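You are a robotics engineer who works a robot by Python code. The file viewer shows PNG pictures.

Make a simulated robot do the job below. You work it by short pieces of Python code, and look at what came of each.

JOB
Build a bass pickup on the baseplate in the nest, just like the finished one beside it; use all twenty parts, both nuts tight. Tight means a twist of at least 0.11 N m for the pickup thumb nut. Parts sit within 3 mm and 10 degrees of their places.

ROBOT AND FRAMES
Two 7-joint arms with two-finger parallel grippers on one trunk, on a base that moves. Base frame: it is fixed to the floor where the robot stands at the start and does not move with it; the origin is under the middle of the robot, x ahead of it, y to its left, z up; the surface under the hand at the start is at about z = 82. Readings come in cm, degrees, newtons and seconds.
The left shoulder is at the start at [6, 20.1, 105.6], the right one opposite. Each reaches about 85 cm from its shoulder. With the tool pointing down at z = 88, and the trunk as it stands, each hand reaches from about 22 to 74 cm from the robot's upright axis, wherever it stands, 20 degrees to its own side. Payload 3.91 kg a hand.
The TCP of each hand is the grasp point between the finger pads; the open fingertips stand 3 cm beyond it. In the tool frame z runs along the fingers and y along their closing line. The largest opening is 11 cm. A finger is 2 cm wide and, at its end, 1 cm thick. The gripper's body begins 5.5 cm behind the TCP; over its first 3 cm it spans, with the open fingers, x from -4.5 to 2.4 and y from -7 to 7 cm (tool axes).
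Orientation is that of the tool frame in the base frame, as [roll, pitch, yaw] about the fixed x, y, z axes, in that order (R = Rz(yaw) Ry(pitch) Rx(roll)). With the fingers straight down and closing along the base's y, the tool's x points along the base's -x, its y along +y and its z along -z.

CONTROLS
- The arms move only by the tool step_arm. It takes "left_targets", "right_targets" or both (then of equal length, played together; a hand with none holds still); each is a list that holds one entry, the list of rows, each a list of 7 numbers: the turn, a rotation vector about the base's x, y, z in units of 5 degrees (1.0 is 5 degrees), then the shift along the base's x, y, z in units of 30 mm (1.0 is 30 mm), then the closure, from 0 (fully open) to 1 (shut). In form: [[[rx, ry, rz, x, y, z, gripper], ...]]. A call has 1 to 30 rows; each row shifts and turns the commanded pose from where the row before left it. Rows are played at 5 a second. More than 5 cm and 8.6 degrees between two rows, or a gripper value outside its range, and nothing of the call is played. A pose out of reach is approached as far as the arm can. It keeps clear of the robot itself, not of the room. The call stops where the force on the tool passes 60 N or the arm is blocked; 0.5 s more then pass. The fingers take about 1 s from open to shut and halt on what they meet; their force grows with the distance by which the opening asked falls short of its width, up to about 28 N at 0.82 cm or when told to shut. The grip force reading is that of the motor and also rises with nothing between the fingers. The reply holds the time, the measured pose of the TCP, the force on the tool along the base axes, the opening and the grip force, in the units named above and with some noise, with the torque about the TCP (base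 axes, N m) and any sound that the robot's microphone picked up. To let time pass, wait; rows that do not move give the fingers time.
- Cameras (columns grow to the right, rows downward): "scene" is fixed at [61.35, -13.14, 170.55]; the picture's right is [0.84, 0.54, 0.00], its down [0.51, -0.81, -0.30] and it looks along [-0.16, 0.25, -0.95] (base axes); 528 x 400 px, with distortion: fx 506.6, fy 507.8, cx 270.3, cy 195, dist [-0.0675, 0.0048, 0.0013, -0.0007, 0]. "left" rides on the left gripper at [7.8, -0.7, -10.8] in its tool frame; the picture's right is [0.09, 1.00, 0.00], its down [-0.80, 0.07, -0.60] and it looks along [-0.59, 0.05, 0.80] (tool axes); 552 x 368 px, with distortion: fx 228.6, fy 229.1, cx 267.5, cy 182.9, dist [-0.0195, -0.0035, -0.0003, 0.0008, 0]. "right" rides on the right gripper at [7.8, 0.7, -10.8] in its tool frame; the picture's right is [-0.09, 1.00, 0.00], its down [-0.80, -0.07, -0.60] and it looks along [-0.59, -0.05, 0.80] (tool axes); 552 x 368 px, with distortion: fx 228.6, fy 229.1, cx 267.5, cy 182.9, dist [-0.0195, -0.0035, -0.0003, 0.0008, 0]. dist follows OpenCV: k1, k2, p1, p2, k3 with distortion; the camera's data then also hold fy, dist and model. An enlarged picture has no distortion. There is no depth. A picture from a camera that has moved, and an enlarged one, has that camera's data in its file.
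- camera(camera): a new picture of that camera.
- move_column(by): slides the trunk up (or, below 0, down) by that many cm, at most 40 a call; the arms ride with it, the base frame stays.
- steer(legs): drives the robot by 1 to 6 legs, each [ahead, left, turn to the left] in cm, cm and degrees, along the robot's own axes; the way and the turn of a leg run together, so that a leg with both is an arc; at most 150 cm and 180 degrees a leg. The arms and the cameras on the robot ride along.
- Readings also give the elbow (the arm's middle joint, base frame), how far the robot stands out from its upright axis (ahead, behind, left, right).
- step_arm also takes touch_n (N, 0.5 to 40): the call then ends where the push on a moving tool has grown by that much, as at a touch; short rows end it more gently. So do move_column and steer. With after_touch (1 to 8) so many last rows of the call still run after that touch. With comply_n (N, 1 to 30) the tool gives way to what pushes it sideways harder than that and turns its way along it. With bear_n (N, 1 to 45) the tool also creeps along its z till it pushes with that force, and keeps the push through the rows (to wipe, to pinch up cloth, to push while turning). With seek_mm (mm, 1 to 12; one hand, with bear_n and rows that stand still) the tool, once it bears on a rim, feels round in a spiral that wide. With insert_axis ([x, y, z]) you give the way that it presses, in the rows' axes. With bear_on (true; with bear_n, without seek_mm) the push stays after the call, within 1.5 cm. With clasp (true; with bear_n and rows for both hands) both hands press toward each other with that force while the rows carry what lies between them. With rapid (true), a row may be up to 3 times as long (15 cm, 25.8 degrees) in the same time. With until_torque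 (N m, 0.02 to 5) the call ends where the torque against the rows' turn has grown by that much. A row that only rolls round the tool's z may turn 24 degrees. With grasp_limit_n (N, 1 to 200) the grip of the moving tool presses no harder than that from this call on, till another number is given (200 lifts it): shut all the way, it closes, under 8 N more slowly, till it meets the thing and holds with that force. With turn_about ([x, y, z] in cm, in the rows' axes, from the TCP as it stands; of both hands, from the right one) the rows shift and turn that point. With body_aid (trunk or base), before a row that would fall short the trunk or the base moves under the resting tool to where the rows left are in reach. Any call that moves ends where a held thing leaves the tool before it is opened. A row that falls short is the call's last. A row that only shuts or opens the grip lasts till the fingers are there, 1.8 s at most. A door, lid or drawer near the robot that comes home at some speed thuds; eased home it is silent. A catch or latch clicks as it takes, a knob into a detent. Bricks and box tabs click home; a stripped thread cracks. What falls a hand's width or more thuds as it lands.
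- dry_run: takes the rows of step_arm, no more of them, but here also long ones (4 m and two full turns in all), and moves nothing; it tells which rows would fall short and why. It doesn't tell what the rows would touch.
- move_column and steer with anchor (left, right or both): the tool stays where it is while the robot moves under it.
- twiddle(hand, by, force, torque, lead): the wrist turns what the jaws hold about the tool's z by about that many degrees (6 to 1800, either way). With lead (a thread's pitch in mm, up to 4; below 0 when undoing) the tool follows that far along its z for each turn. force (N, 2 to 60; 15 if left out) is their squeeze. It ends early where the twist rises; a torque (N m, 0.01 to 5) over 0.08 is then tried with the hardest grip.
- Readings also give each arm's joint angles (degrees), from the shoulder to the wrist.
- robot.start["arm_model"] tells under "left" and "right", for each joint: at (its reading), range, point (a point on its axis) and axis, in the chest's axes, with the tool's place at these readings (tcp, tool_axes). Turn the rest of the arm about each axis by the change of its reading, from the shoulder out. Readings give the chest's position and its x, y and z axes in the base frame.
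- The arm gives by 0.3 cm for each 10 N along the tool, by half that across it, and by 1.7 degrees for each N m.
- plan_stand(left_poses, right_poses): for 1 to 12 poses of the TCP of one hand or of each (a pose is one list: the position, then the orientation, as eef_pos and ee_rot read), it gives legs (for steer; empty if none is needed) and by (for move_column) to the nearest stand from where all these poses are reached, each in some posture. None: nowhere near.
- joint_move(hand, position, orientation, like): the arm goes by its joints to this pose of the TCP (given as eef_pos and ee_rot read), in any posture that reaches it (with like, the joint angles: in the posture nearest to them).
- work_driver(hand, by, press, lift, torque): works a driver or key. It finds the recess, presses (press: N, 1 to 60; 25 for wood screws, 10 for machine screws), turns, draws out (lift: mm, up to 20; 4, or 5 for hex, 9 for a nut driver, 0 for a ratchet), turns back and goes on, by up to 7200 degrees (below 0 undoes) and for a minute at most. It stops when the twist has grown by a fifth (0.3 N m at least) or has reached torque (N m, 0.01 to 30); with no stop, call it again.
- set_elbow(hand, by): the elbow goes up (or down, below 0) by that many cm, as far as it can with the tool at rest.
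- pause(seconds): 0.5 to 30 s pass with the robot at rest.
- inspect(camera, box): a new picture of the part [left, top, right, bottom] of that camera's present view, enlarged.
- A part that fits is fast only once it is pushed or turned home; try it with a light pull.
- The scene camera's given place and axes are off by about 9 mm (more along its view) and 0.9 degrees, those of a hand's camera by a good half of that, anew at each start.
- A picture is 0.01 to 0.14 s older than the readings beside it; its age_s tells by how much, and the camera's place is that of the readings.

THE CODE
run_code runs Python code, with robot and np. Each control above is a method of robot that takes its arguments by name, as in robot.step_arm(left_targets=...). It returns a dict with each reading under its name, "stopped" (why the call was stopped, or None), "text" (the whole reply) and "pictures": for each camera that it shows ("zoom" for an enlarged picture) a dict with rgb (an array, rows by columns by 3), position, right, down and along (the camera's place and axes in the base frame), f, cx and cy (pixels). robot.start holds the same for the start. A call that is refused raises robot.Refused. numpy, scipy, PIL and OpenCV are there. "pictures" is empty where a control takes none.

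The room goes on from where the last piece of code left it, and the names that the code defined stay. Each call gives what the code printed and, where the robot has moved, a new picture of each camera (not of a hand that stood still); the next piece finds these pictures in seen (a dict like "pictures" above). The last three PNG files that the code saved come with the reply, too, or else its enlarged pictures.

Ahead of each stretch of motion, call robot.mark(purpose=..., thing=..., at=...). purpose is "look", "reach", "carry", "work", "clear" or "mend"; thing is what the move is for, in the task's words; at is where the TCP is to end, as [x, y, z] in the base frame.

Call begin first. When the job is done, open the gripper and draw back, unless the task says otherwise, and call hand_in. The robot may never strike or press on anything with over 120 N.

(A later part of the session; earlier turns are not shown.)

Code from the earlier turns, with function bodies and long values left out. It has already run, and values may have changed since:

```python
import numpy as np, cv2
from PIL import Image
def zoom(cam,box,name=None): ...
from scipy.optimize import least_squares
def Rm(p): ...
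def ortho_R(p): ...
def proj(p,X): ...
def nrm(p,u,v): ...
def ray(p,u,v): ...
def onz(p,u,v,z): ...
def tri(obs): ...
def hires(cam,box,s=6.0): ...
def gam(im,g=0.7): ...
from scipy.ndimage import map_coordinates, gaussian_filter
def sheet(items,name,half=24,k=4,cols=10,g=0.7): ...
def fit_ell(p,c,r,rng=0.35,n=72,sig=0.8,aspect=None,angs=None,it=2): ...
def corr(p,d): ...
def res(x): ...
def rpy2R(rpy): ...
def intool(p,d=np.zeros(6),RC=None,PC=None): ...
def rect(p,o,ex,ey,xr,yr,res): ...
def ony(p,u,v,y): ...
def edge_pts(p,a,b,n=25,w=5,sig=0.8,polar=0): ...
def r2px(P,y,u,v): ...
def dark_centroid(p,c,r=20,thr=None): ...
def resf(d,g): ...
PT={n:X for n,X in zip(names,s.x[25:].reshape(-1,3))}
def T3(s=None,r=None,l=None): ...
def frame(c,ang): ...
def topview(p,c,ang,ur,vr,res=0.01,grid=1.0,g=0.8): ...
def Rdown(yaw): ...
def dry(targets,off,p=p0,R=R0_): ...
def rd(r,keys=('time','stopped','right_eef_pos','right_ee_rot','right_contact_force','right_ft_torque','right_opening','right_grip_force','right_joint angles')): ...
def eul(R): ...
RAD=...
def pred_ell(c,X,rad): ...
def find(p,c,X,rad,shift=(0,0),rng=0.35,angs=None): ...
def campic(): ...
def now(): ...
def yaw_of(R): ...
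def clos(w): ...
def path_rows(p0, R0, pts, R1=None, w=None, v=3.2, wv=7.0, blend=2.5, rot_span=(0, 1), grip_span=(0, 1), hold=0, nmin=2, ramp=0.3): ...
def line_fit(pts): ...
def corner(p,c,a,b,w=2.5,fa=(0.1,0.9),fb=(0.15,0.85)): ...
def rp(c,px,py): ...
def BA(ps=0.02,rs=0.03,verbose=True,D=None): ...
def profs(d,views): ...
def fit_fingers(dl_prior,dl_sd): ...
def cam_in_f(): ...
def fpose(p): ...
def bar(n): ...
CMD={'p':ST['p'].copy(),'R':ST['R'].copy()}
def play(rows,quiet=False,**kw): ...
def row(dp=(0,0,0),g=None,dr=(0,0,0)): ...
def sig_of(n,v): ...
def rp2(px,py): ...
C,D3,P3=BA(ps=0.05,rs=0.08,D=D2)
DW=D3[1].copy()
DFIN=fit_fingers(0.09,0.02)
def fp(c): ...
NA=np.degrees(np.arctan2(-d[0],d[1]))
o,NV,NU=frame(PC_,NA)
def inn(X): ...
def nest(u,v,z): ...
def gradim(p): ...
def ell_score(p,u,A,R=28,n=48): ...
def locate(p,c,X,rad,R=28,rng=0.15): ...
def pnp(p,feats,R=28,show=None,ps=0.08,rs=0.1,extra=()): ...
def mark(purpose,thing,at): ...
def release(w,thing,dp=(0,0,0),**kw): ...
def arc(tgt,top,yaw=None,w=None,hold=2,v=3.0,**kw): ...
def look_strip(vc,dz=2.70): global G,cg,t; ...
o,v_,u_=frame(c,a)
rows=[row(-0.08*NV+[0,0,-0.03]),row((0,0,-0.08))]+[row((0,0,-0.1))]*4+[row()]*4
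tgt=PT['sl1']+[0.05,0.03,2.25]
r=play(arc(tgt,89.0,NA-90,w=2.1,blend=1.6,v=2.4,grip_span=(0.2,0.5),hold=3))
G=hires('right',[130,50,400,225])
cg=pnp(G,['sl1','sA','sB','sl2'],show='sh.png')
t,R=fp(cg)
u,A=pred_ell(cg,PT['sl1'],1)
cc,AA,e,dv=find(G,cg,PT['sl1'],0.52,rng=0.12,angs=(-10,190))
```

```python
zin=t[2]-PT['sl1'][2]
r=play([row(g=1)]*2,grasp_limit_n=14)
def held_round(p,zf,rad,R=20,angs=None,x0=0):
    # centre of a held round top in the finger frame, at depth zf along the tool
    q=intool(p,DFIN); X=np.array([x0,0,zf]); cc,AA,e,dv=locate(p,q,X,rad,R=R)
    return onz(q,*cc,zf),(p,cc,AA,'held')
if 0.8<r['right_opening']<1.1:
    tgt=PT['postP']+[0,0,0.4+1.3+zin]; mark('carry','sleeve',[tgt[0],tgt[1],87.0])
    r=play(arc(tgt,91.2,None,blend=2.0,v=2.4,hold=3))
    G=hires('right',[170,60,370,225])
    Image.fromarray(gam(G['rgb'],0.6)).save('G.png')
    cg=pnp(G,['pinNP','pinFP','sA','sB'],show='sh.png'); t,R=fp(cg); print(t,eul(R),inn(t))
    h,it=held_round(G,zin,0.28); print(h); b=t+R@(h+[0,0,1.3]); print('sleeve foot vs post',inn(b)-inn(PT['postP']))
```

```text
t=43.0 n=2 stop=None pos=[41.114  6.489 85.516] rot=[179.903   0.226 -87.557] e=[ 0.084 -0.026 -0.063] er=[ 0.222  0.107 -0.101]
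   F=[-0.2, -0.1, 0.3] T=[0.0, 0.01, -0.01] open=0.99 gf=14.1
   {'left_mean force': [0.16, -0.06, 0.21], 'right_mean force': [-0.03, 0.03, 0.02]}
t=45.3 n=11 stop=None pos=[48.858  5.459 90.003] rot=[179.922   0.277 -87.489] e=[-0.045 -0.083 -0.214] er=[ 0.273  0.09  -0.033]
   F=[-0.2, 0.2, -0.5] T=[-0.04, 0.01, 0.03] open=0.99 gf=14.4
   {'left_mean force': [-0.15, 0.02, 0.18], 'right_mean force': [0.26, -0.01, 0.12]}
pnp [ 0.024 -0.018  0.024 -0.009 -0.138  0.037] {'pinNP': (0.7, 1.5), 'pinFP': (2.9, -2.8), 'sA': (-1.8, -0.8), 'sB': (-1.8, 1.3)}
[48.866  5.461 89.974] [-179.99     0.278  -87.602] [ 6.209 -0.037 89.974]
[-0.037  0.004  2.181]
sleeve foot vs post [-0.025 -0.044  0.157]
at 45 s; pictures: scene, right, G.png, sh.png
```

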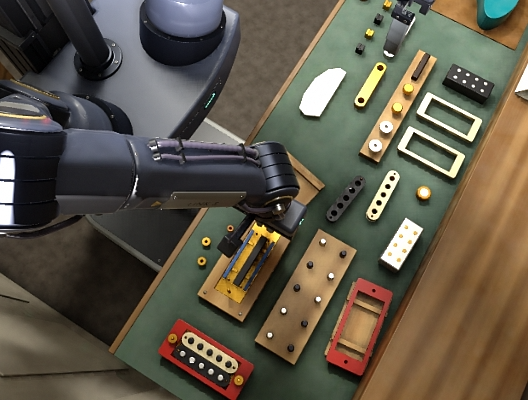

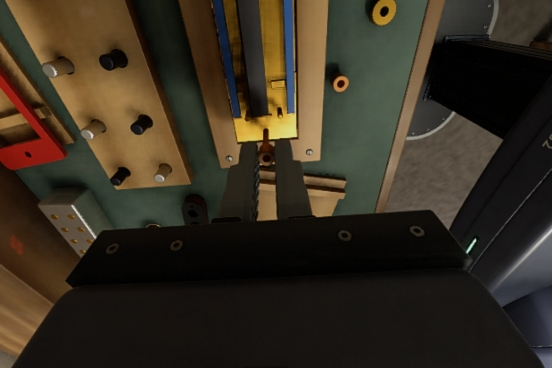

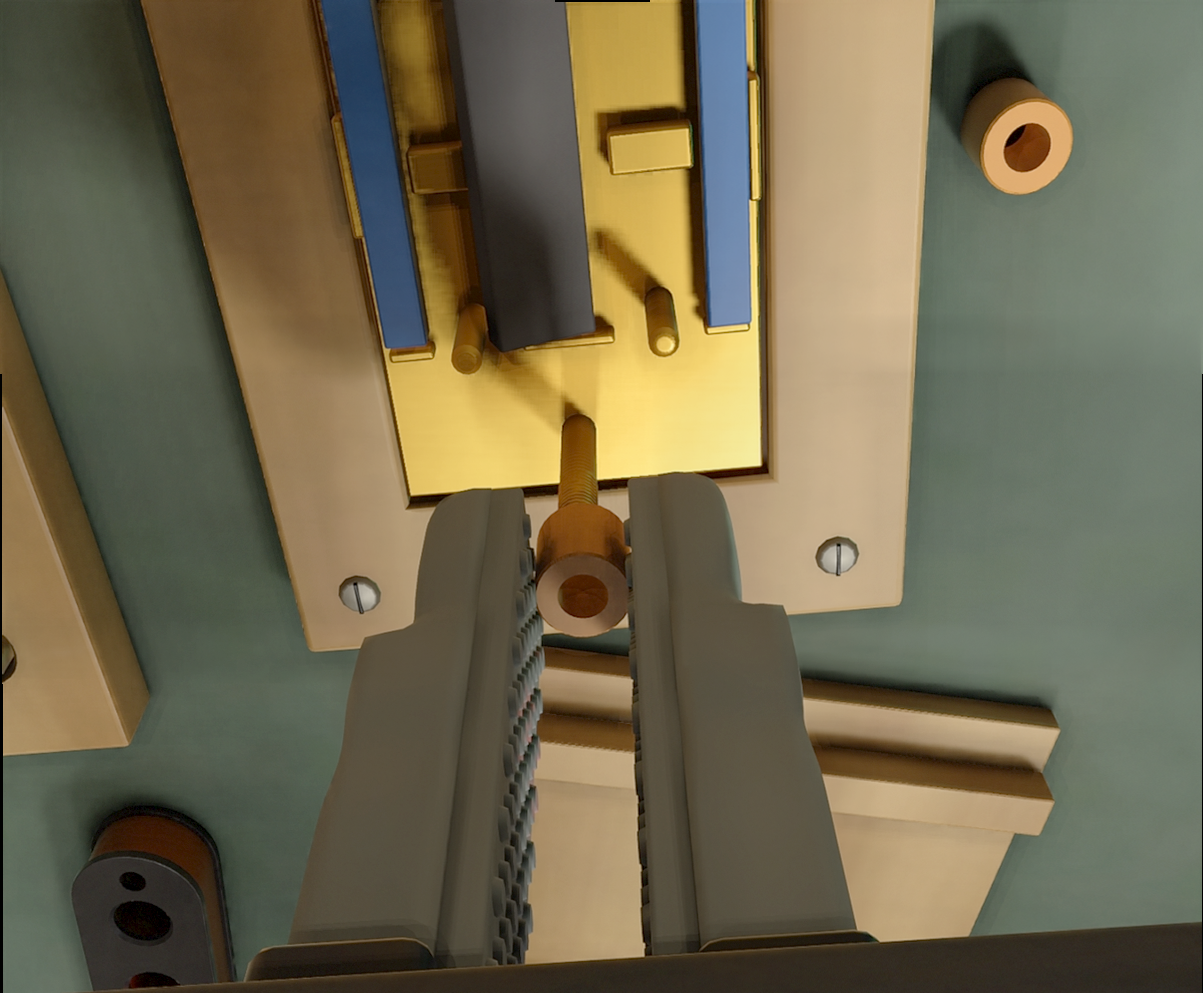

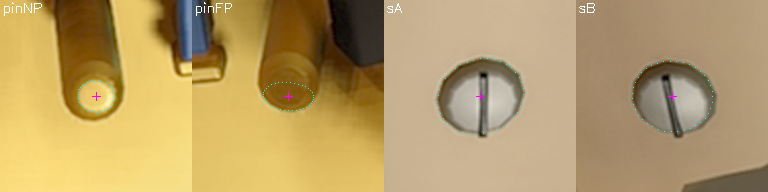

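```python
Gm=hires('right',[215,0,307,135]); 
Image.fromarray(gam(Gm['rgb'],0.5)).save('G.png')
Z=zoom('scene',[215,240,275,300]); Image.fromarray(gam(Z['rgb'],0.5)).save('z1.png')
pl=robot.camera(camera='left')['pictures']['left']; u=proj(corr(pl,D3[2]),nest(0,0,84)); print(u)
Zl=zoom('left',[max(u[0]-46,0),max(u[1]-30,0),max(u[0]-46,0)+92,max(u[1]-30,0)+61]); Image.fromarray(gam(Zl['rgb'],0.6)).save('z2.png')
```

```text
[31.204 27.125]
at 45 s; pictures: G.png, z1.png, z2.png
```

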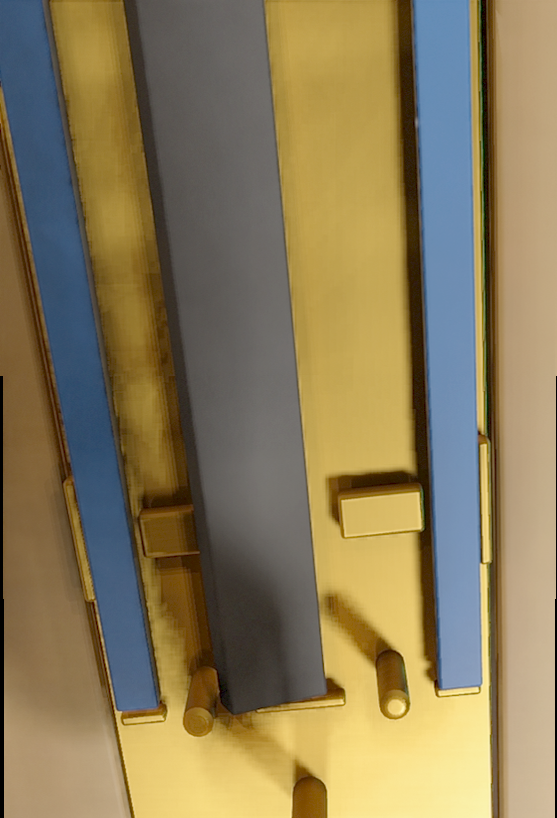

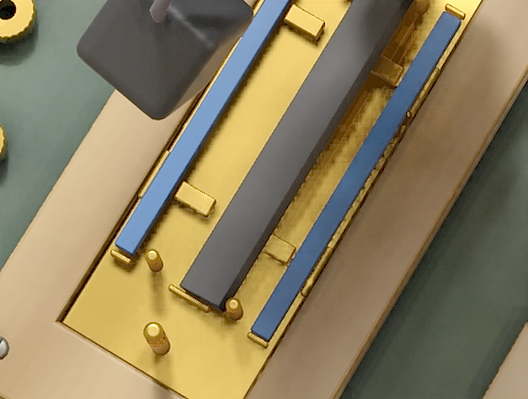

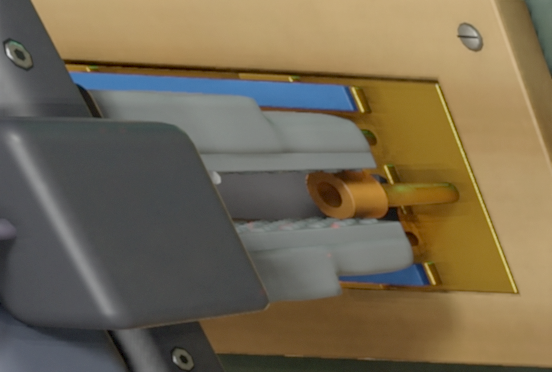

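```python
rows=[row(0.025*NU+0.03*NV+[0,0,-0.06])]+[row((0,0,-0.12))]*3+[row((0,0,-0.25))]+[row((0,0,-0.4))]*5+[row((0,0,-0.2)),row((0,0,-0.12)),row((0,0,-0.08))]+[row()]*3
r=play(rows,touch_n=7)
G=hires('right',[190,40,350,215]); Image.fromarray(gam(G['rgb'],0.6)).save('G.png')
```

```text
t=48.7 n=16 stop=None pos=[48.849  5.491 86.978] rot=[179.952   0.231 -87.521] e=[-0.084 -0.078 -0.17 ] er=[ 0.229  0.058 -0.065]
   F=[1.3, -0.9, -0.1] T=[-0.01, -0.01, 0.01] open=0.99 gf=14.2
   {'left_mean force': [0.07, 0.06, -0.16], 'right_mean force': [0.38, -0.25, 0.2]}
at 49 s; pictures: scene, right, G.png
```

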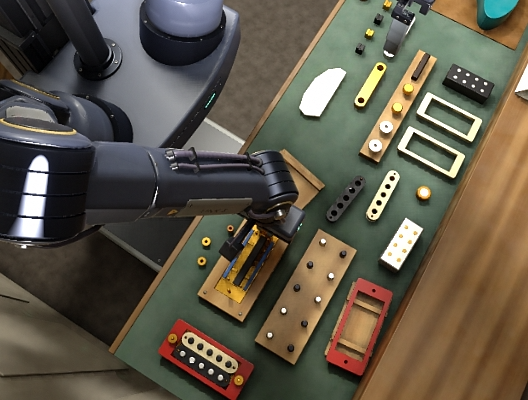

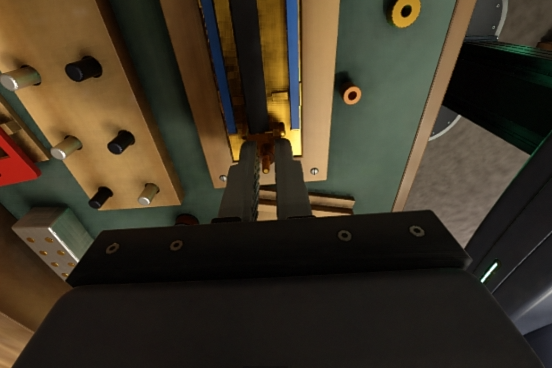

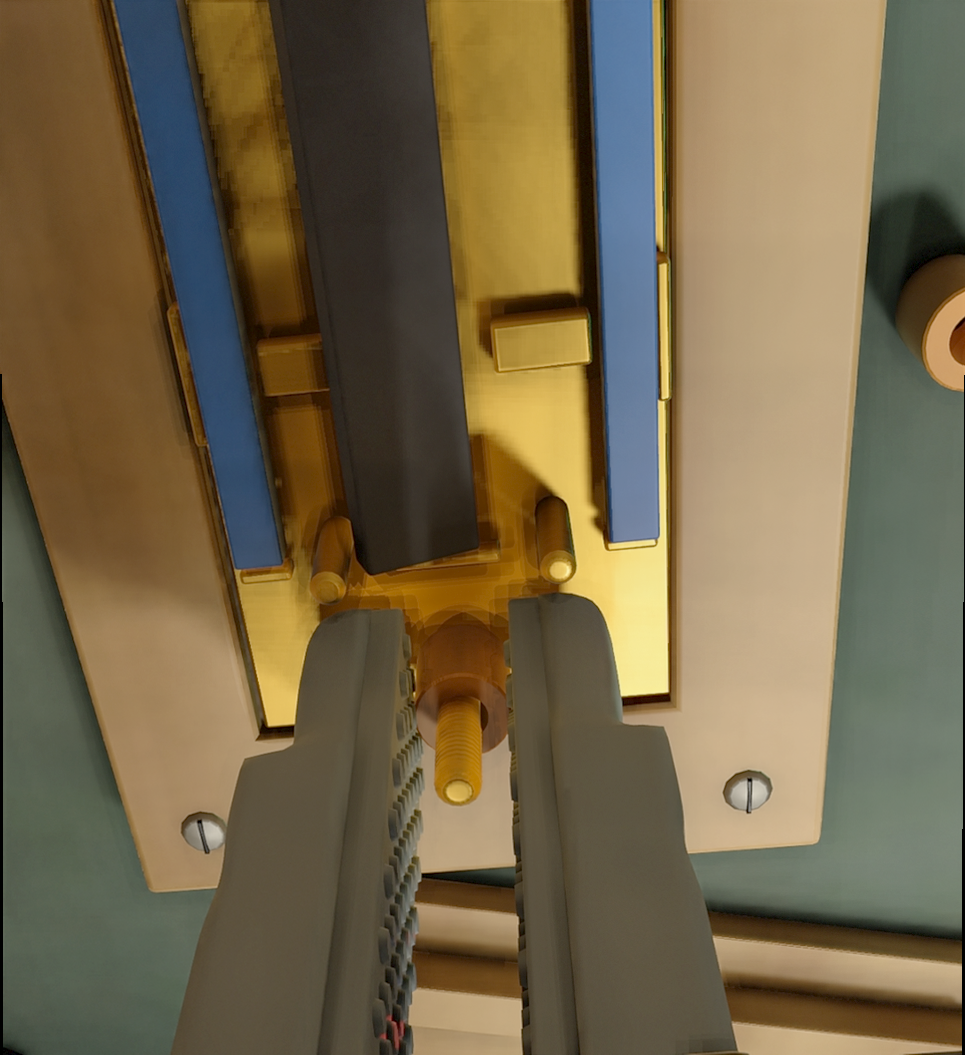

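```python
r=release(2.5,'sleeve')
tgt=nest(0,0.0,87.22); mark('mend','magnet',tgt)
r=play(arc(tgt,88.7,None,blend=0.9,v=1.8,hold=3))
G=hires('right',[190,0,350,225]); cg=pnp(G,['postM','pinNM','pinFM','pinFP','pinNP'],ps=0.1,show='sh.png')
t,R=fp(cg); print(t,eul(R),inn(t),'vs cmd',t-CMD['p'])
Image.fromarray(topview(cg,nest(0,0,83.93),NA,(-7,7),(-2.8,2.8),0.008,g=0.55,grid=0.5)).save('t1.png')
```

```text
t=49.5 n=1 stop=None pos=[48.851  5.41  86.916] rot=[179.821   0.23  -87.495] e=[-0.082 -0.159 -0.232] er=[ 0.222  0.189 -0.039]
   F=[-0.6, 0.0, -0.7] T=[-0.02, 0.02, -0.02] open=2.52 gf=0.0
   {'left_mean force': [-0.14, -0.21, 0.14], 'right_mean force': [0.02, -0.27, 0.02]}
t=51.6 n=10 stop=None pos=[49.343 -0.826 87.072] rot=[179.882   0.197 -87.5  ] e=[ 0.164 -0.086 -0.148] er=[ 0.191  0.127 -0.044]
   F=[-0.3, 0.3, 0.4] T=[0.02, 0.01, 0.02] open=2.52 gf=0.0
   {'left_mean force': [-0.37, -0.21, -0.15], 'right_mean force': [0.0, 0.03, 0.23]}
pnp [ 0.161 -0.051 -0.064  0.019 -0.023  0.085] {'postM': (0.1, -0.7), 'pinNM': (0.7, 2.3), 'pinFM': (-0.6, -0.4), 'pinFP': (0.5, -0.1), 'pinNP': (-0.8, -0.2)}
[49.183 -0.902 87.09 ] [179.848   0.18  -87.581] [-0.161 -0.003 87.09 ] vs cmd [ 0.004 -0.161 -0.13 ]
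at 52 s; pictures: scene, right, sh.png, t1.png
```

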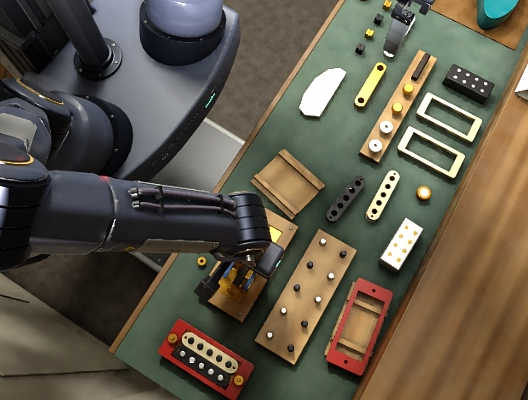

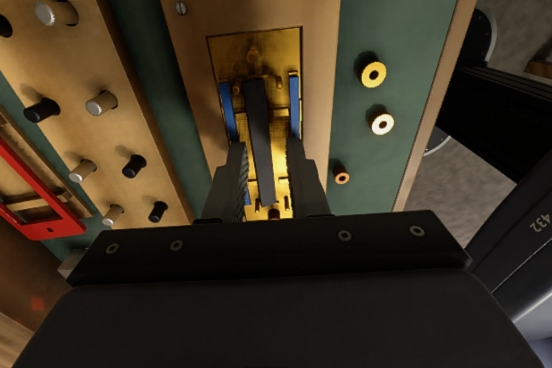

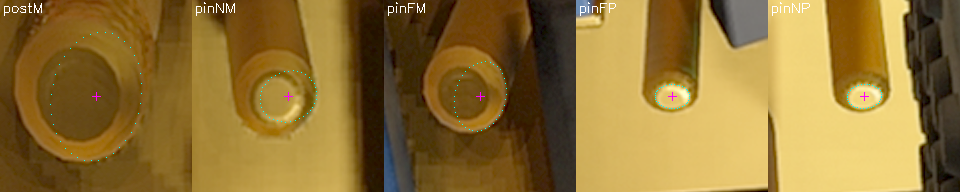

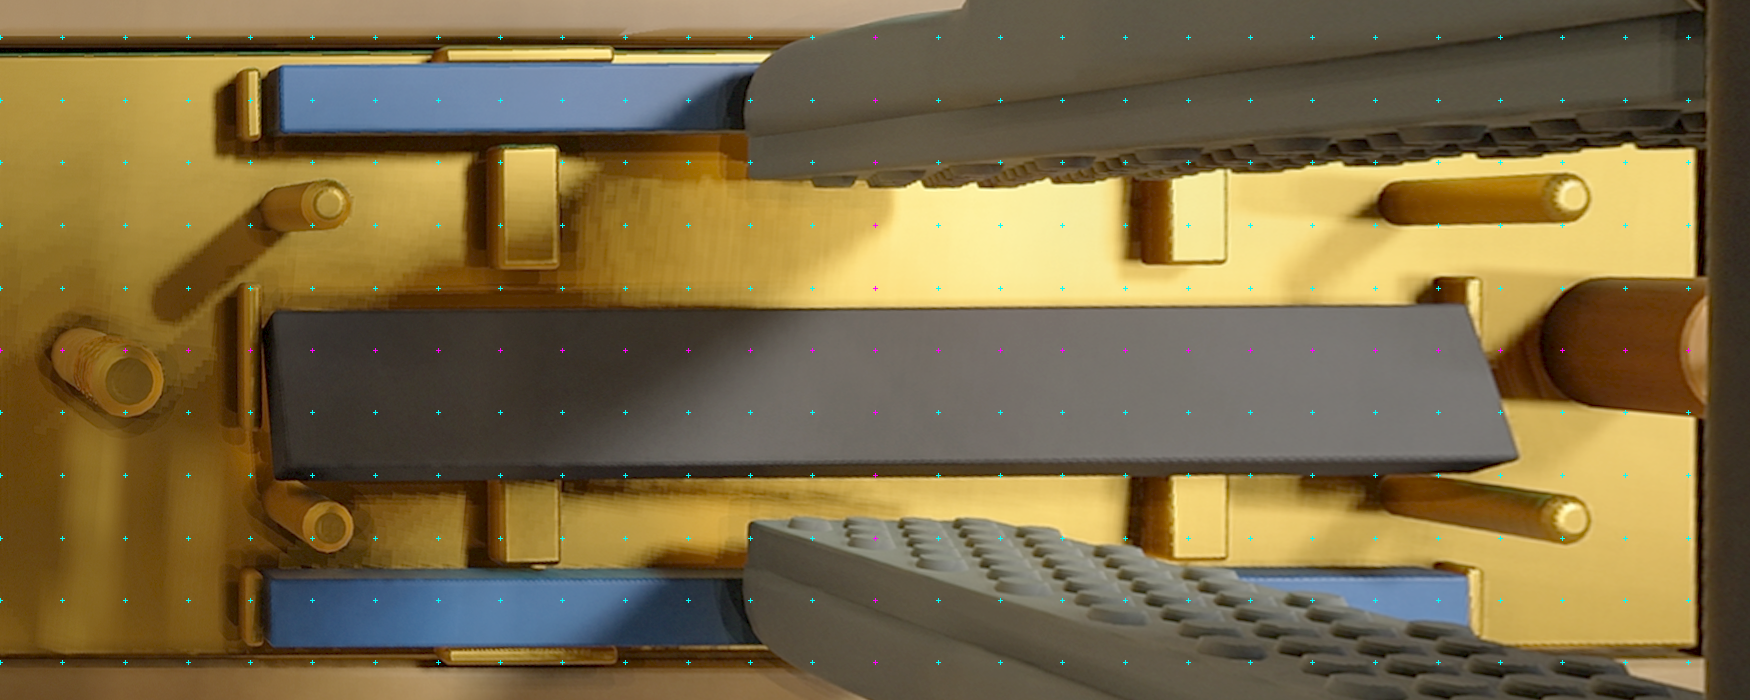

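```python
r=play([row((0,0,-0.05)),row(g=clos(1.7)),row(g=clos(1.05)),row(),row()],grasp_limit_n=9)
r=play([row(g=clos(2.2)),row()])
G=hires('right',[215,0,320,225]); cg=corr(G,DW)
Image.fromarray(topview(cg,nest(0,0,83.93),NA,(-5.5,6),(-2.8,2.8),0.008,g=0.55,grid=0.5)).save('t1.png')
```

```text
t=53.6 n=5 stop=None pos=[49.063 -0.939 87.086] rot=[179.659   0.244 -87.518] e=[-0.116 -0.199 -0.084] er=[ 0.229  0.351 -0.061]
   F=[-0.5, 0.2, -0.4] T=[0.02, 0.01, -0.02] open=2.52 gf=0.1
   {'left_mean force': [0.03, 0.14, -0.01], 'right_mean force': [-0.08, -0.04, -0.18]}
t=54.6 n=2 stop=None pos=[49.312 -0.749 87.123] rot=[179.657   0.298 -87.512] e=[ 0.133 -0.009 -0.047] er=[ 0.283  0.356 -0.055]
   F=[-0.6, 0.0, 0.6] T=[0.02, 0.01, -0.01] open=2.52 gf=0.0
   {'left_mean force': [0.24, 0.23, 0.35], 'right_mean force': [-0.21, 0.12, -0.18]}
at 55 s; pictures: scene, t1.png
```

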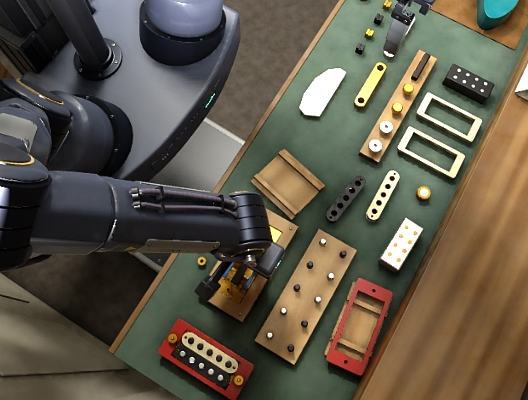

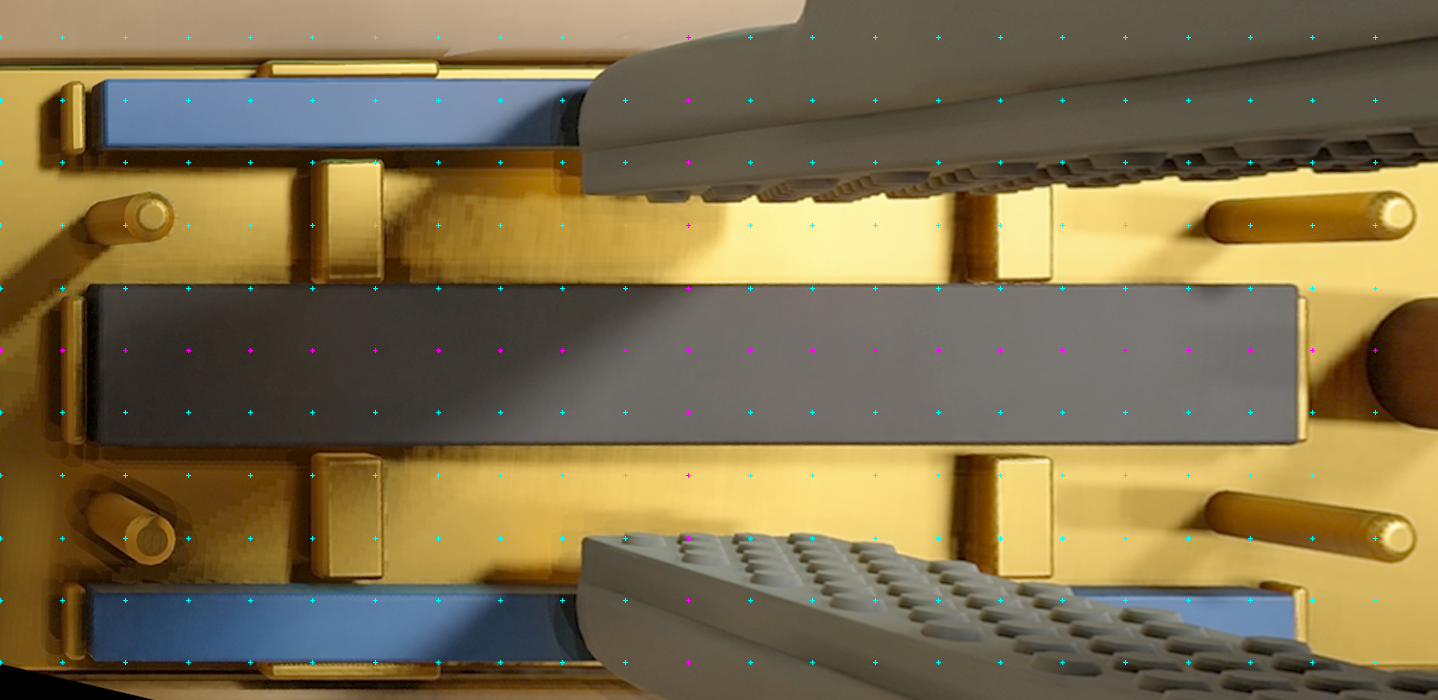

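```python
def fit_c(p,c,circles,shift=(0,0),R=8,n=60):
    # centre of known concentric circles [(X,rad,angles)], shape fixed
    gx,gy=gradim(p); d=np.arange(-R,R+.01,0.25) if R<=4 else np.arange(-R,R+.01,0.5); DX,DY=np.meshgrid(d+shift[0],d+shift[1]); S=np.zeros_like(DX)
    for X,rad,an in circles:
        th=np.radians(np.linspace(an[0],an[1],n,endpoint=False)); W=np.array(X)+rad*np.stack([np.cos(th),np.sin(th),0*th],1)
        E=proj(c,W); T=proj(c,W+0.001*np.stack([-np.sin(th),np.cos(th),0*th],1))-E; N=np.stack([T[:,1],-T[:,0]],1); N/=np.linalg.norm(N,axis=1)[:,None]
        for e,nn in zip(E,N):
            mx=(e[0]+DX).astype(np.float32); my=(e[1]+DY).astype(np.float32)
            S+=np.sqrt(np.linalg.norm(cv2.remap(gx,mx,my,cv2.INTER_LINEAR)*nn[0]+cv2.remap(gy,mx,my,cv2.INTER_LINEAR)*nn[1],axis=-1))
    S=gaussian_filter(S,1.0); j,i=np.unravel_index(S.argmax(),S.shape); return np.array([DX[j,i],DY[j,i]])
def circles_of(n):
    X=PT[n]; F=(0,360)
    if n.startswith('post'): return [(X,.158,F),(X-[0,0,.09],.238,F)]
    if n.startswith('pin'): return [(X,.1,F),(X-[0,0,.09],.168,F)]
    if n[:2] in('pn','pf'): return [(X,.37,F),(X-[0,0,.11],.48,F)]
    return [(X,RAD[n],F)]
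def pnp(p,feats,R=24,show=None,ps=0.09,rs=0.09,quiet=False):
    c=corr(p,DW); H,W=p['rgb'].shape[:2]; fs=[]
    for n in feats:
        u,A=pred_ell(c,PT[n],RAD[n])
        if 15<u[0]<W-15 and 15<u[1]<H-15: fs.append((n,u,A))
    S=sum(gaussian_filter(ell_score(p,u,A,R),1.5) for n,u,A in fs); j,i=np.unravel_index(S.argmax(),S.shape); sh=np.array([i-R,j-R],float)
    c2=c
    for it in range(2):
        ob=[];items=[]
        for n,u,A in fs:
            dv=fit_c(p,c2,circles_of(n),shift=sh if it==0 else (0,0),R=12 if it==0 else 4); cc=proj(c2,PT[n])+dv
            ob.append((n,cc,2.0 if n[:2] in('pn','pf') or n in('sA','sB','sC','sD') else 1.0)); items.append((p,cc,A,n))
        f=lambda d:np.concatenate([((proj(corr(c,d),np.array([PT[n] for n,_,_ in ob]))-np.array([o[1] for o in ob]))/np.array([o[2] for o in ob])[:,None]).ravel(),d[:3]/ps,d[3:]/rs])
        s=least_squares(f,np.zeros(6),loss='soft_l1',f_scale=1.5); c2=corr(c,s.x)
    if not quiet: print('pnp',s.x.round(3),{o[0]:tuple(np.round(e*o[2],1).tolist()) for o,e in zip(ob,s.fun[:-6].reshape(-1,2))})
    if show: sheet(items,show,half=48,k=1.5 if False else 2,cols=min(8,len(items)),g=0.55)
    return c2
RAD.update(sl1=.28,sl2=.28,n1=.27,n2=.27)
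tgt=PT['sl2']-0.15*NV+[0,0.08,0]; tgt[2]=87.1; mark('reach','second sleeve',[tgt[0],tgt[1],85.55])
rows=arc(tgt,89.2,NA+180,w=2.1,blend=1.5,v=2.4,hold=3,wv=8,rot_span=(0.08,0.95),ramp=0.2)
print(robot.dry_run(right_targets=[rows])['text']); r=play(rows)
G=hires('right',[150,40,400,225])
Image.fromarray(gam(cv2.resize(G['rgb'],None,fx=0.7,fy=0.7,interpolation=cv2.INTER_AREA),0.6)).save('G.png')
cg=pnp(G,['sl2','sA','n1','n2','pinNP','pinNM'],show='sh.png'); t,R=fp(cg); print(t,eul(R),inn(t)-inn(PT['sl2']),t-CMD['p'])
```

```text
every row is in reach
t=58.5 n=19 stop=None pos=[43.091  2.245 87.035] rot=[-179.996    0.131 -177.713] e=[-0.083  0.02  -0.065] er=[ 0.002 -0.131 -0.257]
   F=[0.1, -0.1, -0.3] T=[0.02, 0.01, -0.01] open=2.18 gf=0.1
   {'left_mean force': [-0.17, 0.34, -0.04], 'right_mean force': [-0.04, -0.3, 0.06]}
pnp [-0.02  -0.054 -0.118 -0.064 -0.02   0.019] {'sl2': (-2.8, -2.0), 'sA': (-4.5, -2.1), 'n1': (0.6, -0.0), 'n2': (1.9, -0.2), 'pinNP': (3.3, 3.9), 'pinNM': (-2.5, 0.5)}
[42.988  2.225 87.105] [-179.986    0.194 -177.74 ] [ 0.089 -0.333  3.78 ] [-0.187  0.     0.005]
at 59 s; pictures: scene, right, G.png, sh.png
```

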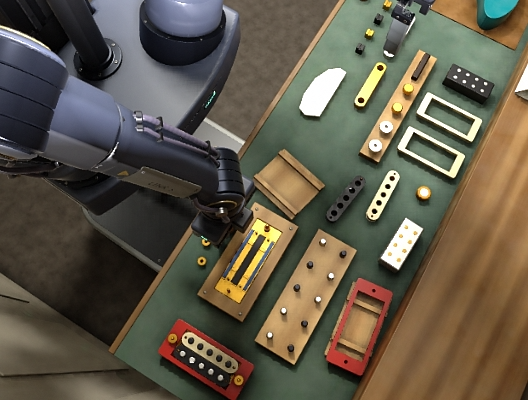

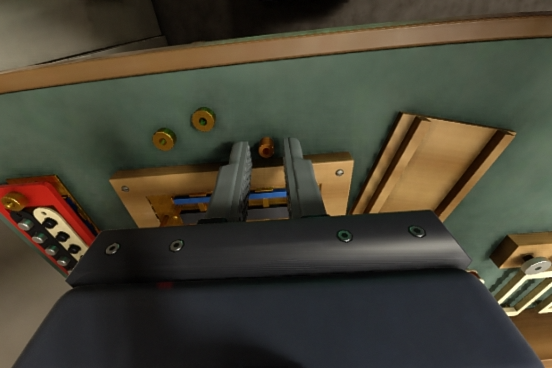

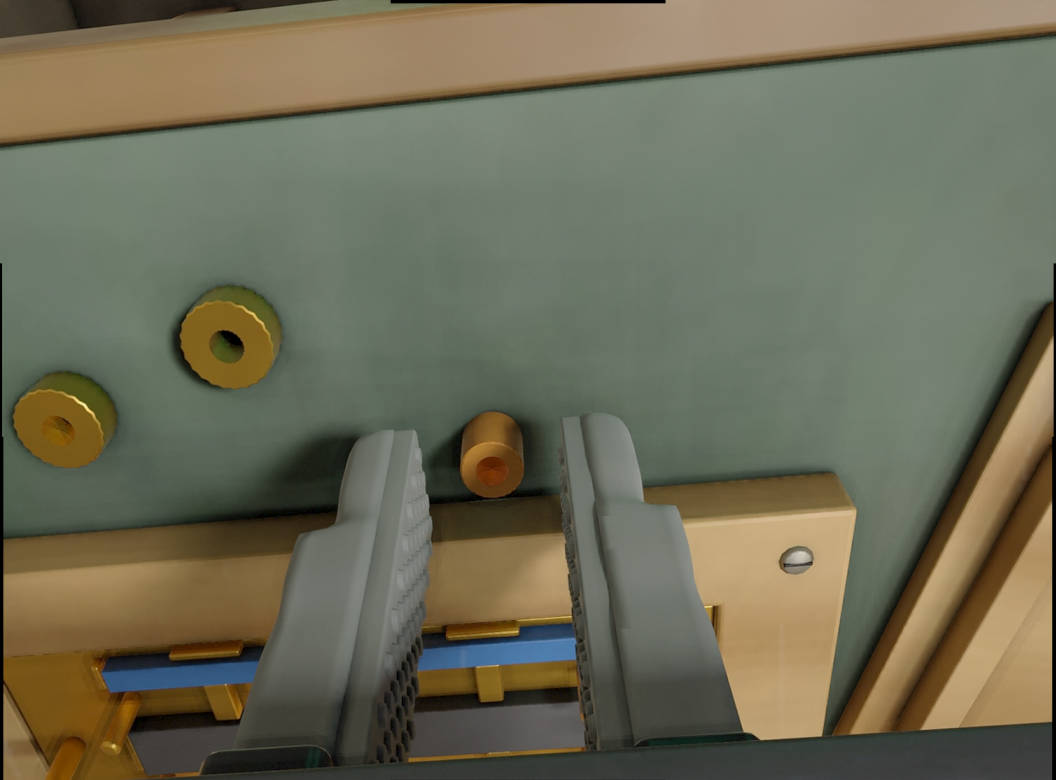

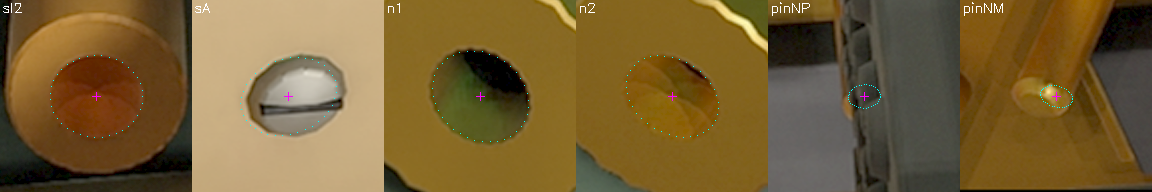

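```python
cg=pnp(G,['sl2','sA','n1','n2']); t,R=fp(cg); d=inn(t)-inn(PT['sl2']); print(d)
dp=-d[0]*NU+(-0.12-d[1])*NV+[0,0,2.2-d[2]]
rows=path_rows(CMD['p'],CMD['R'],[CMD['p']+dp],v=0.6)+[row(g=1)]*2
r=play(rows,grasp_limit_n=14)
G=hires('right',[150,90,360,190]); Image.fromarray(gam(cv2.resize(G['rgb'],None,fx=0.7,fy=0.7,interpolation=cv2.INTER_AREA),0.6)).save('G.png')
cg=pnp(G,['sA','n1','n2']); t,R=fp(cg); zin=t[2]-PT['sl2'][2]; h,it=held_round(G,zin,0.28); print(t,eul(R),zin,h)
```

```text
pnp [-0.055 -0.072  0.034  0.013 -0.033  0.002] {'sl2': (0.1, -0.5), 'sA': (-1.6, 1.0), 'n1': (0.5, -0.3), 'n2': (-0.3, 0.5)}
[ 0.045 -0.273  3.638]
t=61.0 n=6 stop=None pos=[43.399  2.257 85.558] rot=[-179.914    0.221 -177.662] e=[ 0.069  0.07  -0.104] er=[-0.077 -0.225 -0.207]
   F=[0.8, 0.2, -0.5] T=[-0.04, -0.01, 0.0] open=1.03 gf=13.9
   {'left_mean force': [0.17, 0.5, -0.05], 'right_mean force': [-0.11, -0.55, 0.04]}
pnp [-0.095 -0.046 -0.02   0.005 -0.036  0.067] {'sA': (-0.9, 2.2), 'n1': (0.1, -0.5), 'n2': (-0.0, 0.0)}
[43.344  2.156 85.546] [-179.926    0.217 -177.738] 2.220977148189064 [-0.113 -0.002  2.221]
at 61 s; pictures: scene, right, G.png
```

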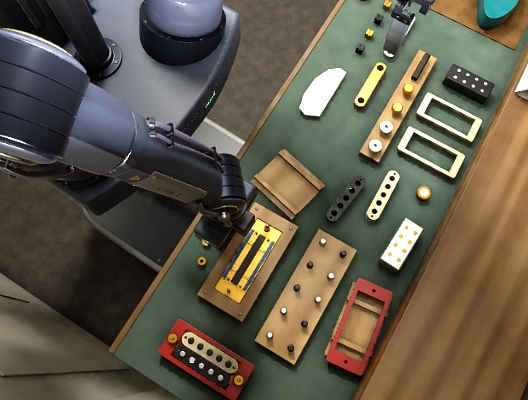

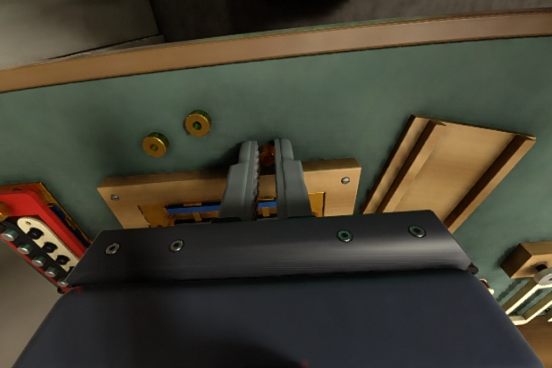

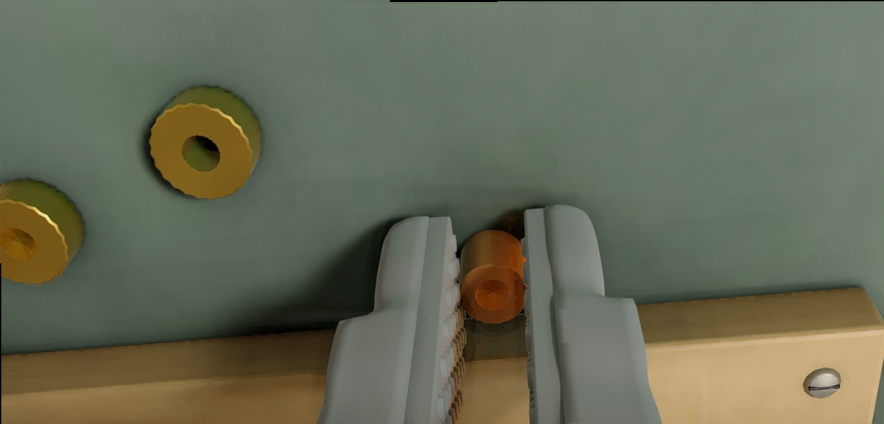

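```python
cg=pnp(G,['sl2','sA','n1','n2'],show='sh.png'); t,R=fp(cg); zin=t[2]-PT['sl2'][2]; h,it=held_round(G,zin,0.28); print(t,eul(R),zin,h,R.T@(PT['sl2']-t))
tgt=PT['postM']+[0,0,0.55+1.3+zin]+h[0]*NU+[0.03,0.08,0]; mark('carry','second sleeve',[tgt[0],tgt[1],87.0])
r=play(arc(tgt,91.3,NA-90,blend=2.0,v=2.4,hold=3,wv=8,rot_span=(0.15,0.92),ramp=0.2))
G=hires('right',[160,90,400,225])
Image.fromarray(gam(G['rgb'],0.6)).save('G.png')
cg=pnp(G,['sC','sD','n1','n2'],show='sh.png'); t,R=fp(cg); print(t,eul(R),inn(t),t-CMD['p'])
h,it=held_round(G,zin,0.28); print(h); b=t+R@(h+[0,0,1.3]); print('sleeve foot vs post',inn(b)-inn(PT['postM']))
```

```text
pnp [-0.073 -0.05  -0.049  0.018 -0.042 -0.01 ] {'sl2': (1.7, -1.8), 'sA': (-3.5, 3.1), 'n1': (-0.5, 0.4), 'n2': (-0.2, 0.2)}
[43.322  2.178 85.564] [-179.876    0.199 -177.68 ] 2.239572180978257 [-0.125 -0.003  2.24 ] [ 0.007 -0.021  2.24 ]
t=65.3 n=21 stop=None pos=[49.57  -7.054 90.279] rot=[179.943   0.171 -87.981] e=[ 0.07   0.022 -0.148] er=[ 0.169  0.064 -0.525]
   F=[0.6, 0.3, -0.4] T=[0.0, -0.01, 0.0] open=1.03 gf=14.7
   {'left_mean force': [0.2, -0.02, -0.3], 'right_mean force': [0.01, -0.05, -0.33]}
pnp [ 0.103 -0.03  -0.099  0.011  0.029  0.02 ] {'sC': (0.5, -0.7), 'sD': (-0.4, -0.4), 'n1': (0.1, -0.0), 'n2': (0.0, 0.3)}
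[49.456 -7.133 90.338] [179.907   0.163 -87.98 ] [-6.399 -0.007 90.338] [-0.045 -0.058 -0.088]
[-0.122 -0.004  2.24 ]
sleeve foot vs post [ 0.03  -0.014  0.462]
at 65 s; pictures: scene, right, G.png, sh.png
```

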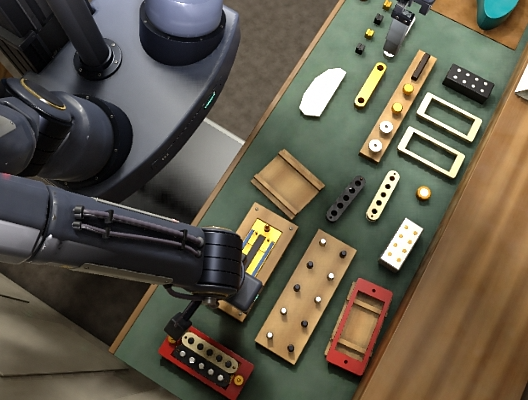

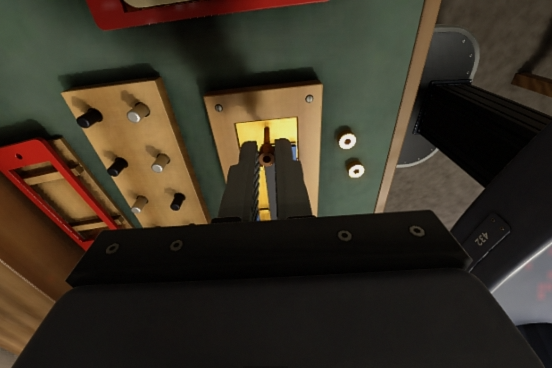

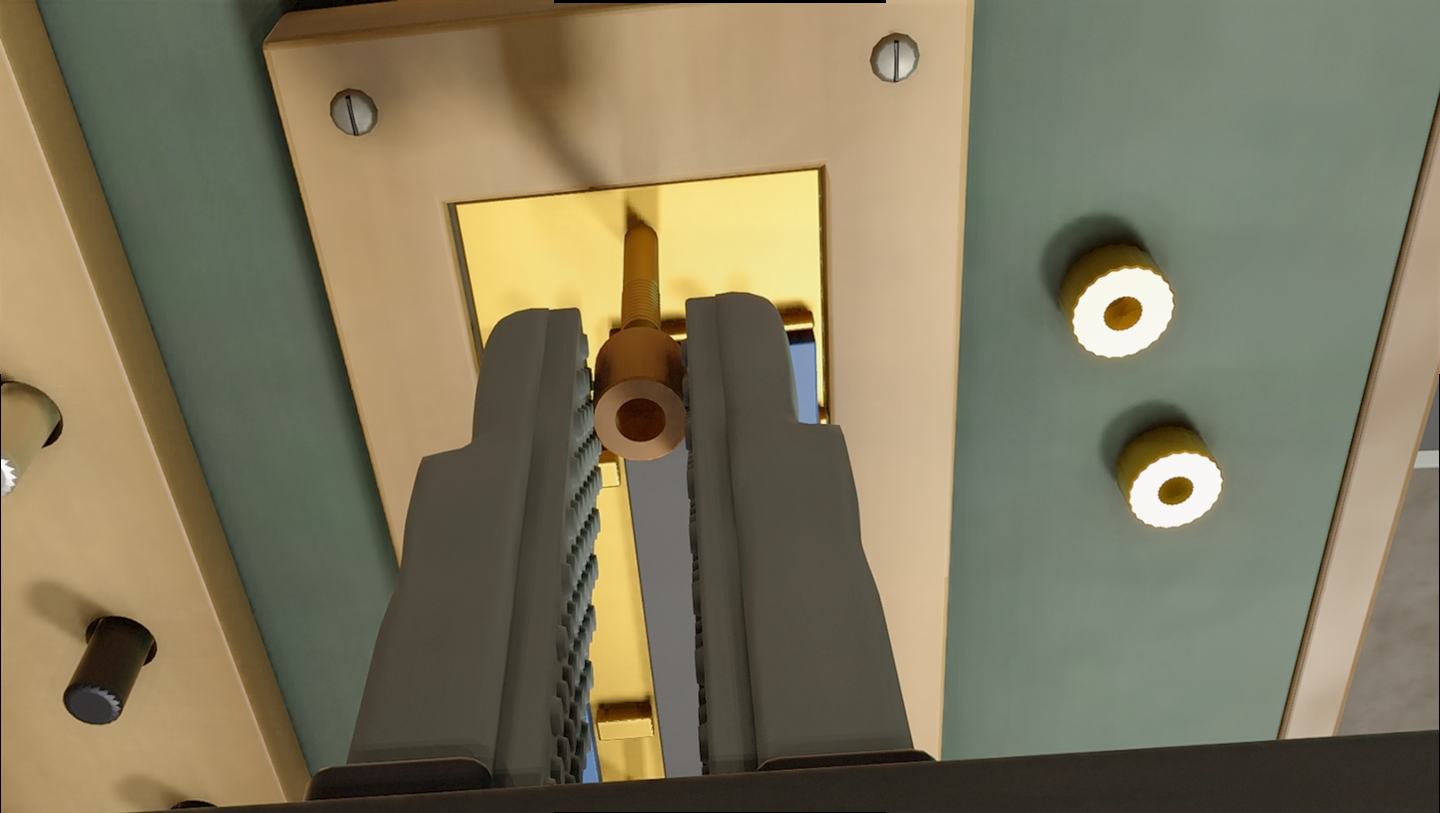

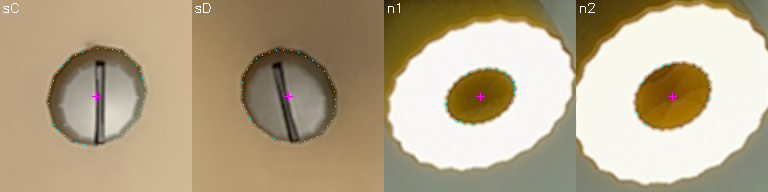

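```python
rows=[row(-0.03*NU+[0,0,-0.2],dr=(0,0,0.3))]+[row((0,0,-0.14))]*4+[row((0,0,-0.25))]+[row((0,0,-0.4))]*5+[row((0,0,-0.2)),row((0,0,-0.1))]+[row()]*3
r=play(rows,touch_n=7)
G=hires('right',[222,110,314,200]); Image.fromarray(gam(G['rgb'],0.6)).save('G.png')
```

```text
t=68.7 n=16 stop=None pos=[49.576 -7.17  86.999] rot=[179.981   0.388 -87.546] e=[ 0.074 -0.065 -0.118] er=[ 0.387  0.037 -0.39 ]
   F=[0.0, 0.6, 0.1] T=[0.01, -0.02, -0.01] open=1.03 gf=14.8
   {'left_mean force': [0.06, 0.04, -0.31], 'right_mean force': [0.58, 0.77, 0.09]}
at 69 s; pictures: scene, right, G.png
```

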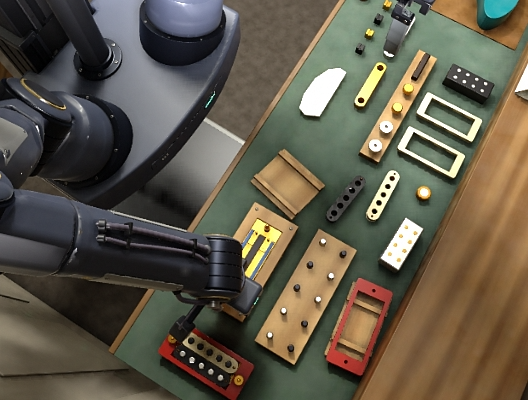

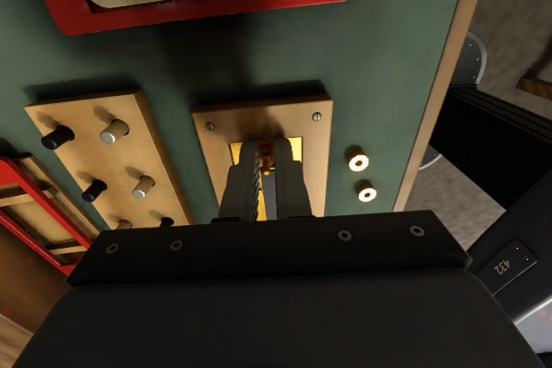

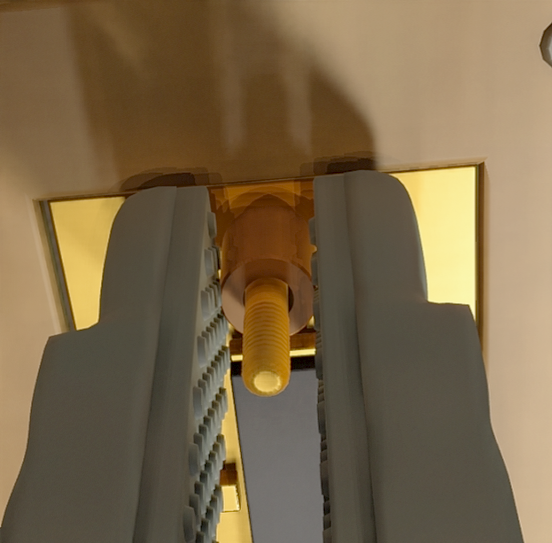

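```python
r=release(2.4,'second sleeve')
def bob(n):
    a,b=PT[n+'1'],PT[n+'2']; d=b-a; return (a+b)/2,np.degrees(np.arctan2(-d[0],d[1]))
for n in ('kb','cb'):
    c,a=bob(n); o,v_,u_=frame(c,a)
    for k in range(5): PT[f'{n}h{k}']=c+u_*1.8*(k-2); RAD[f'{n}h{k}']=0.56
c,a=bob('kb'); o,v_,u_=frame(c,a); print(c,a)
tgt=np.array([c[0]+0.05,c[1]+0.05,85.48]); mark('reach','black bobbin',tgt)
r=play(arc(tgt,90.6,a-90+0.3,w=3.5,blend=2.6,v=3.4,hold=3))
G=hires('right',[160,50,350,225]); Image.fromarray(gam(G['rgb'],0.55)).save('G.png')
cg=pnp(G,['kb1','kb2','cb1','kbh0','kbh1','kbh3','kbh4'],show='sh.png'); t,R=fp(cg); print((t-c)@u_,(t-c)@v_,t[2],eul(R),yaw_of(R)+90-a)
```

```text
t=69.7 n=1 stop=None pos=[49.4   -7.213 86.938] rot=[179.852   0.32  -87.457] e=[-0.101 -0.108 -0.178] er=[ 0.313  0.163 -0.301]
   F=[0.3, -0.4, -0.4] T=[0.01, 0.0, -0.01] open=2.42 gf=0.0
   {'left_mean force': [-0.43, -0.17, -0.15], 'right_mean force': [0.32, 0.52, -0.1]}
[57.54  18.043 83.55 ] -5.850776988572087
t=73.1 n=17 stop=None pos=[57.683 17.967 85.216] rot=[179.881   0.152 -95.649] e=[ 0.093 -0.126 -0.264] er=[ 0.163  0.103 -0.098]
   F=[-0.4, -0.1, -0.8] T=[-0.03, 0.01, -0.01] open=3.53 gf=0.1
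   {'left_mean force': [-0.04, -0.33, -0.03], 'right_mean force': [-0.15, -0.32, 0.0]}
pnp [ 0.1    0.056 -0.139 -0.01  -0.044  0.025] {'kb1': (1.5, 2.3), 'kb2': (-0.1, -0.0), 'cb1': (-1.5, 0.4), 'kbh0': (-0.2, -1.0), 'kbh1': (-0.2, -0.6), 'kbh3': (0.1, -0.2), 'kbh4': (0.3, -0.0)}
-0.09029340725486887 0.05718811184171588 85.36199630144566 [179.902   0.16  -95.695] 0.1559429281421325
at 73 s; pictures: scene, right, G.png, sh.png
```

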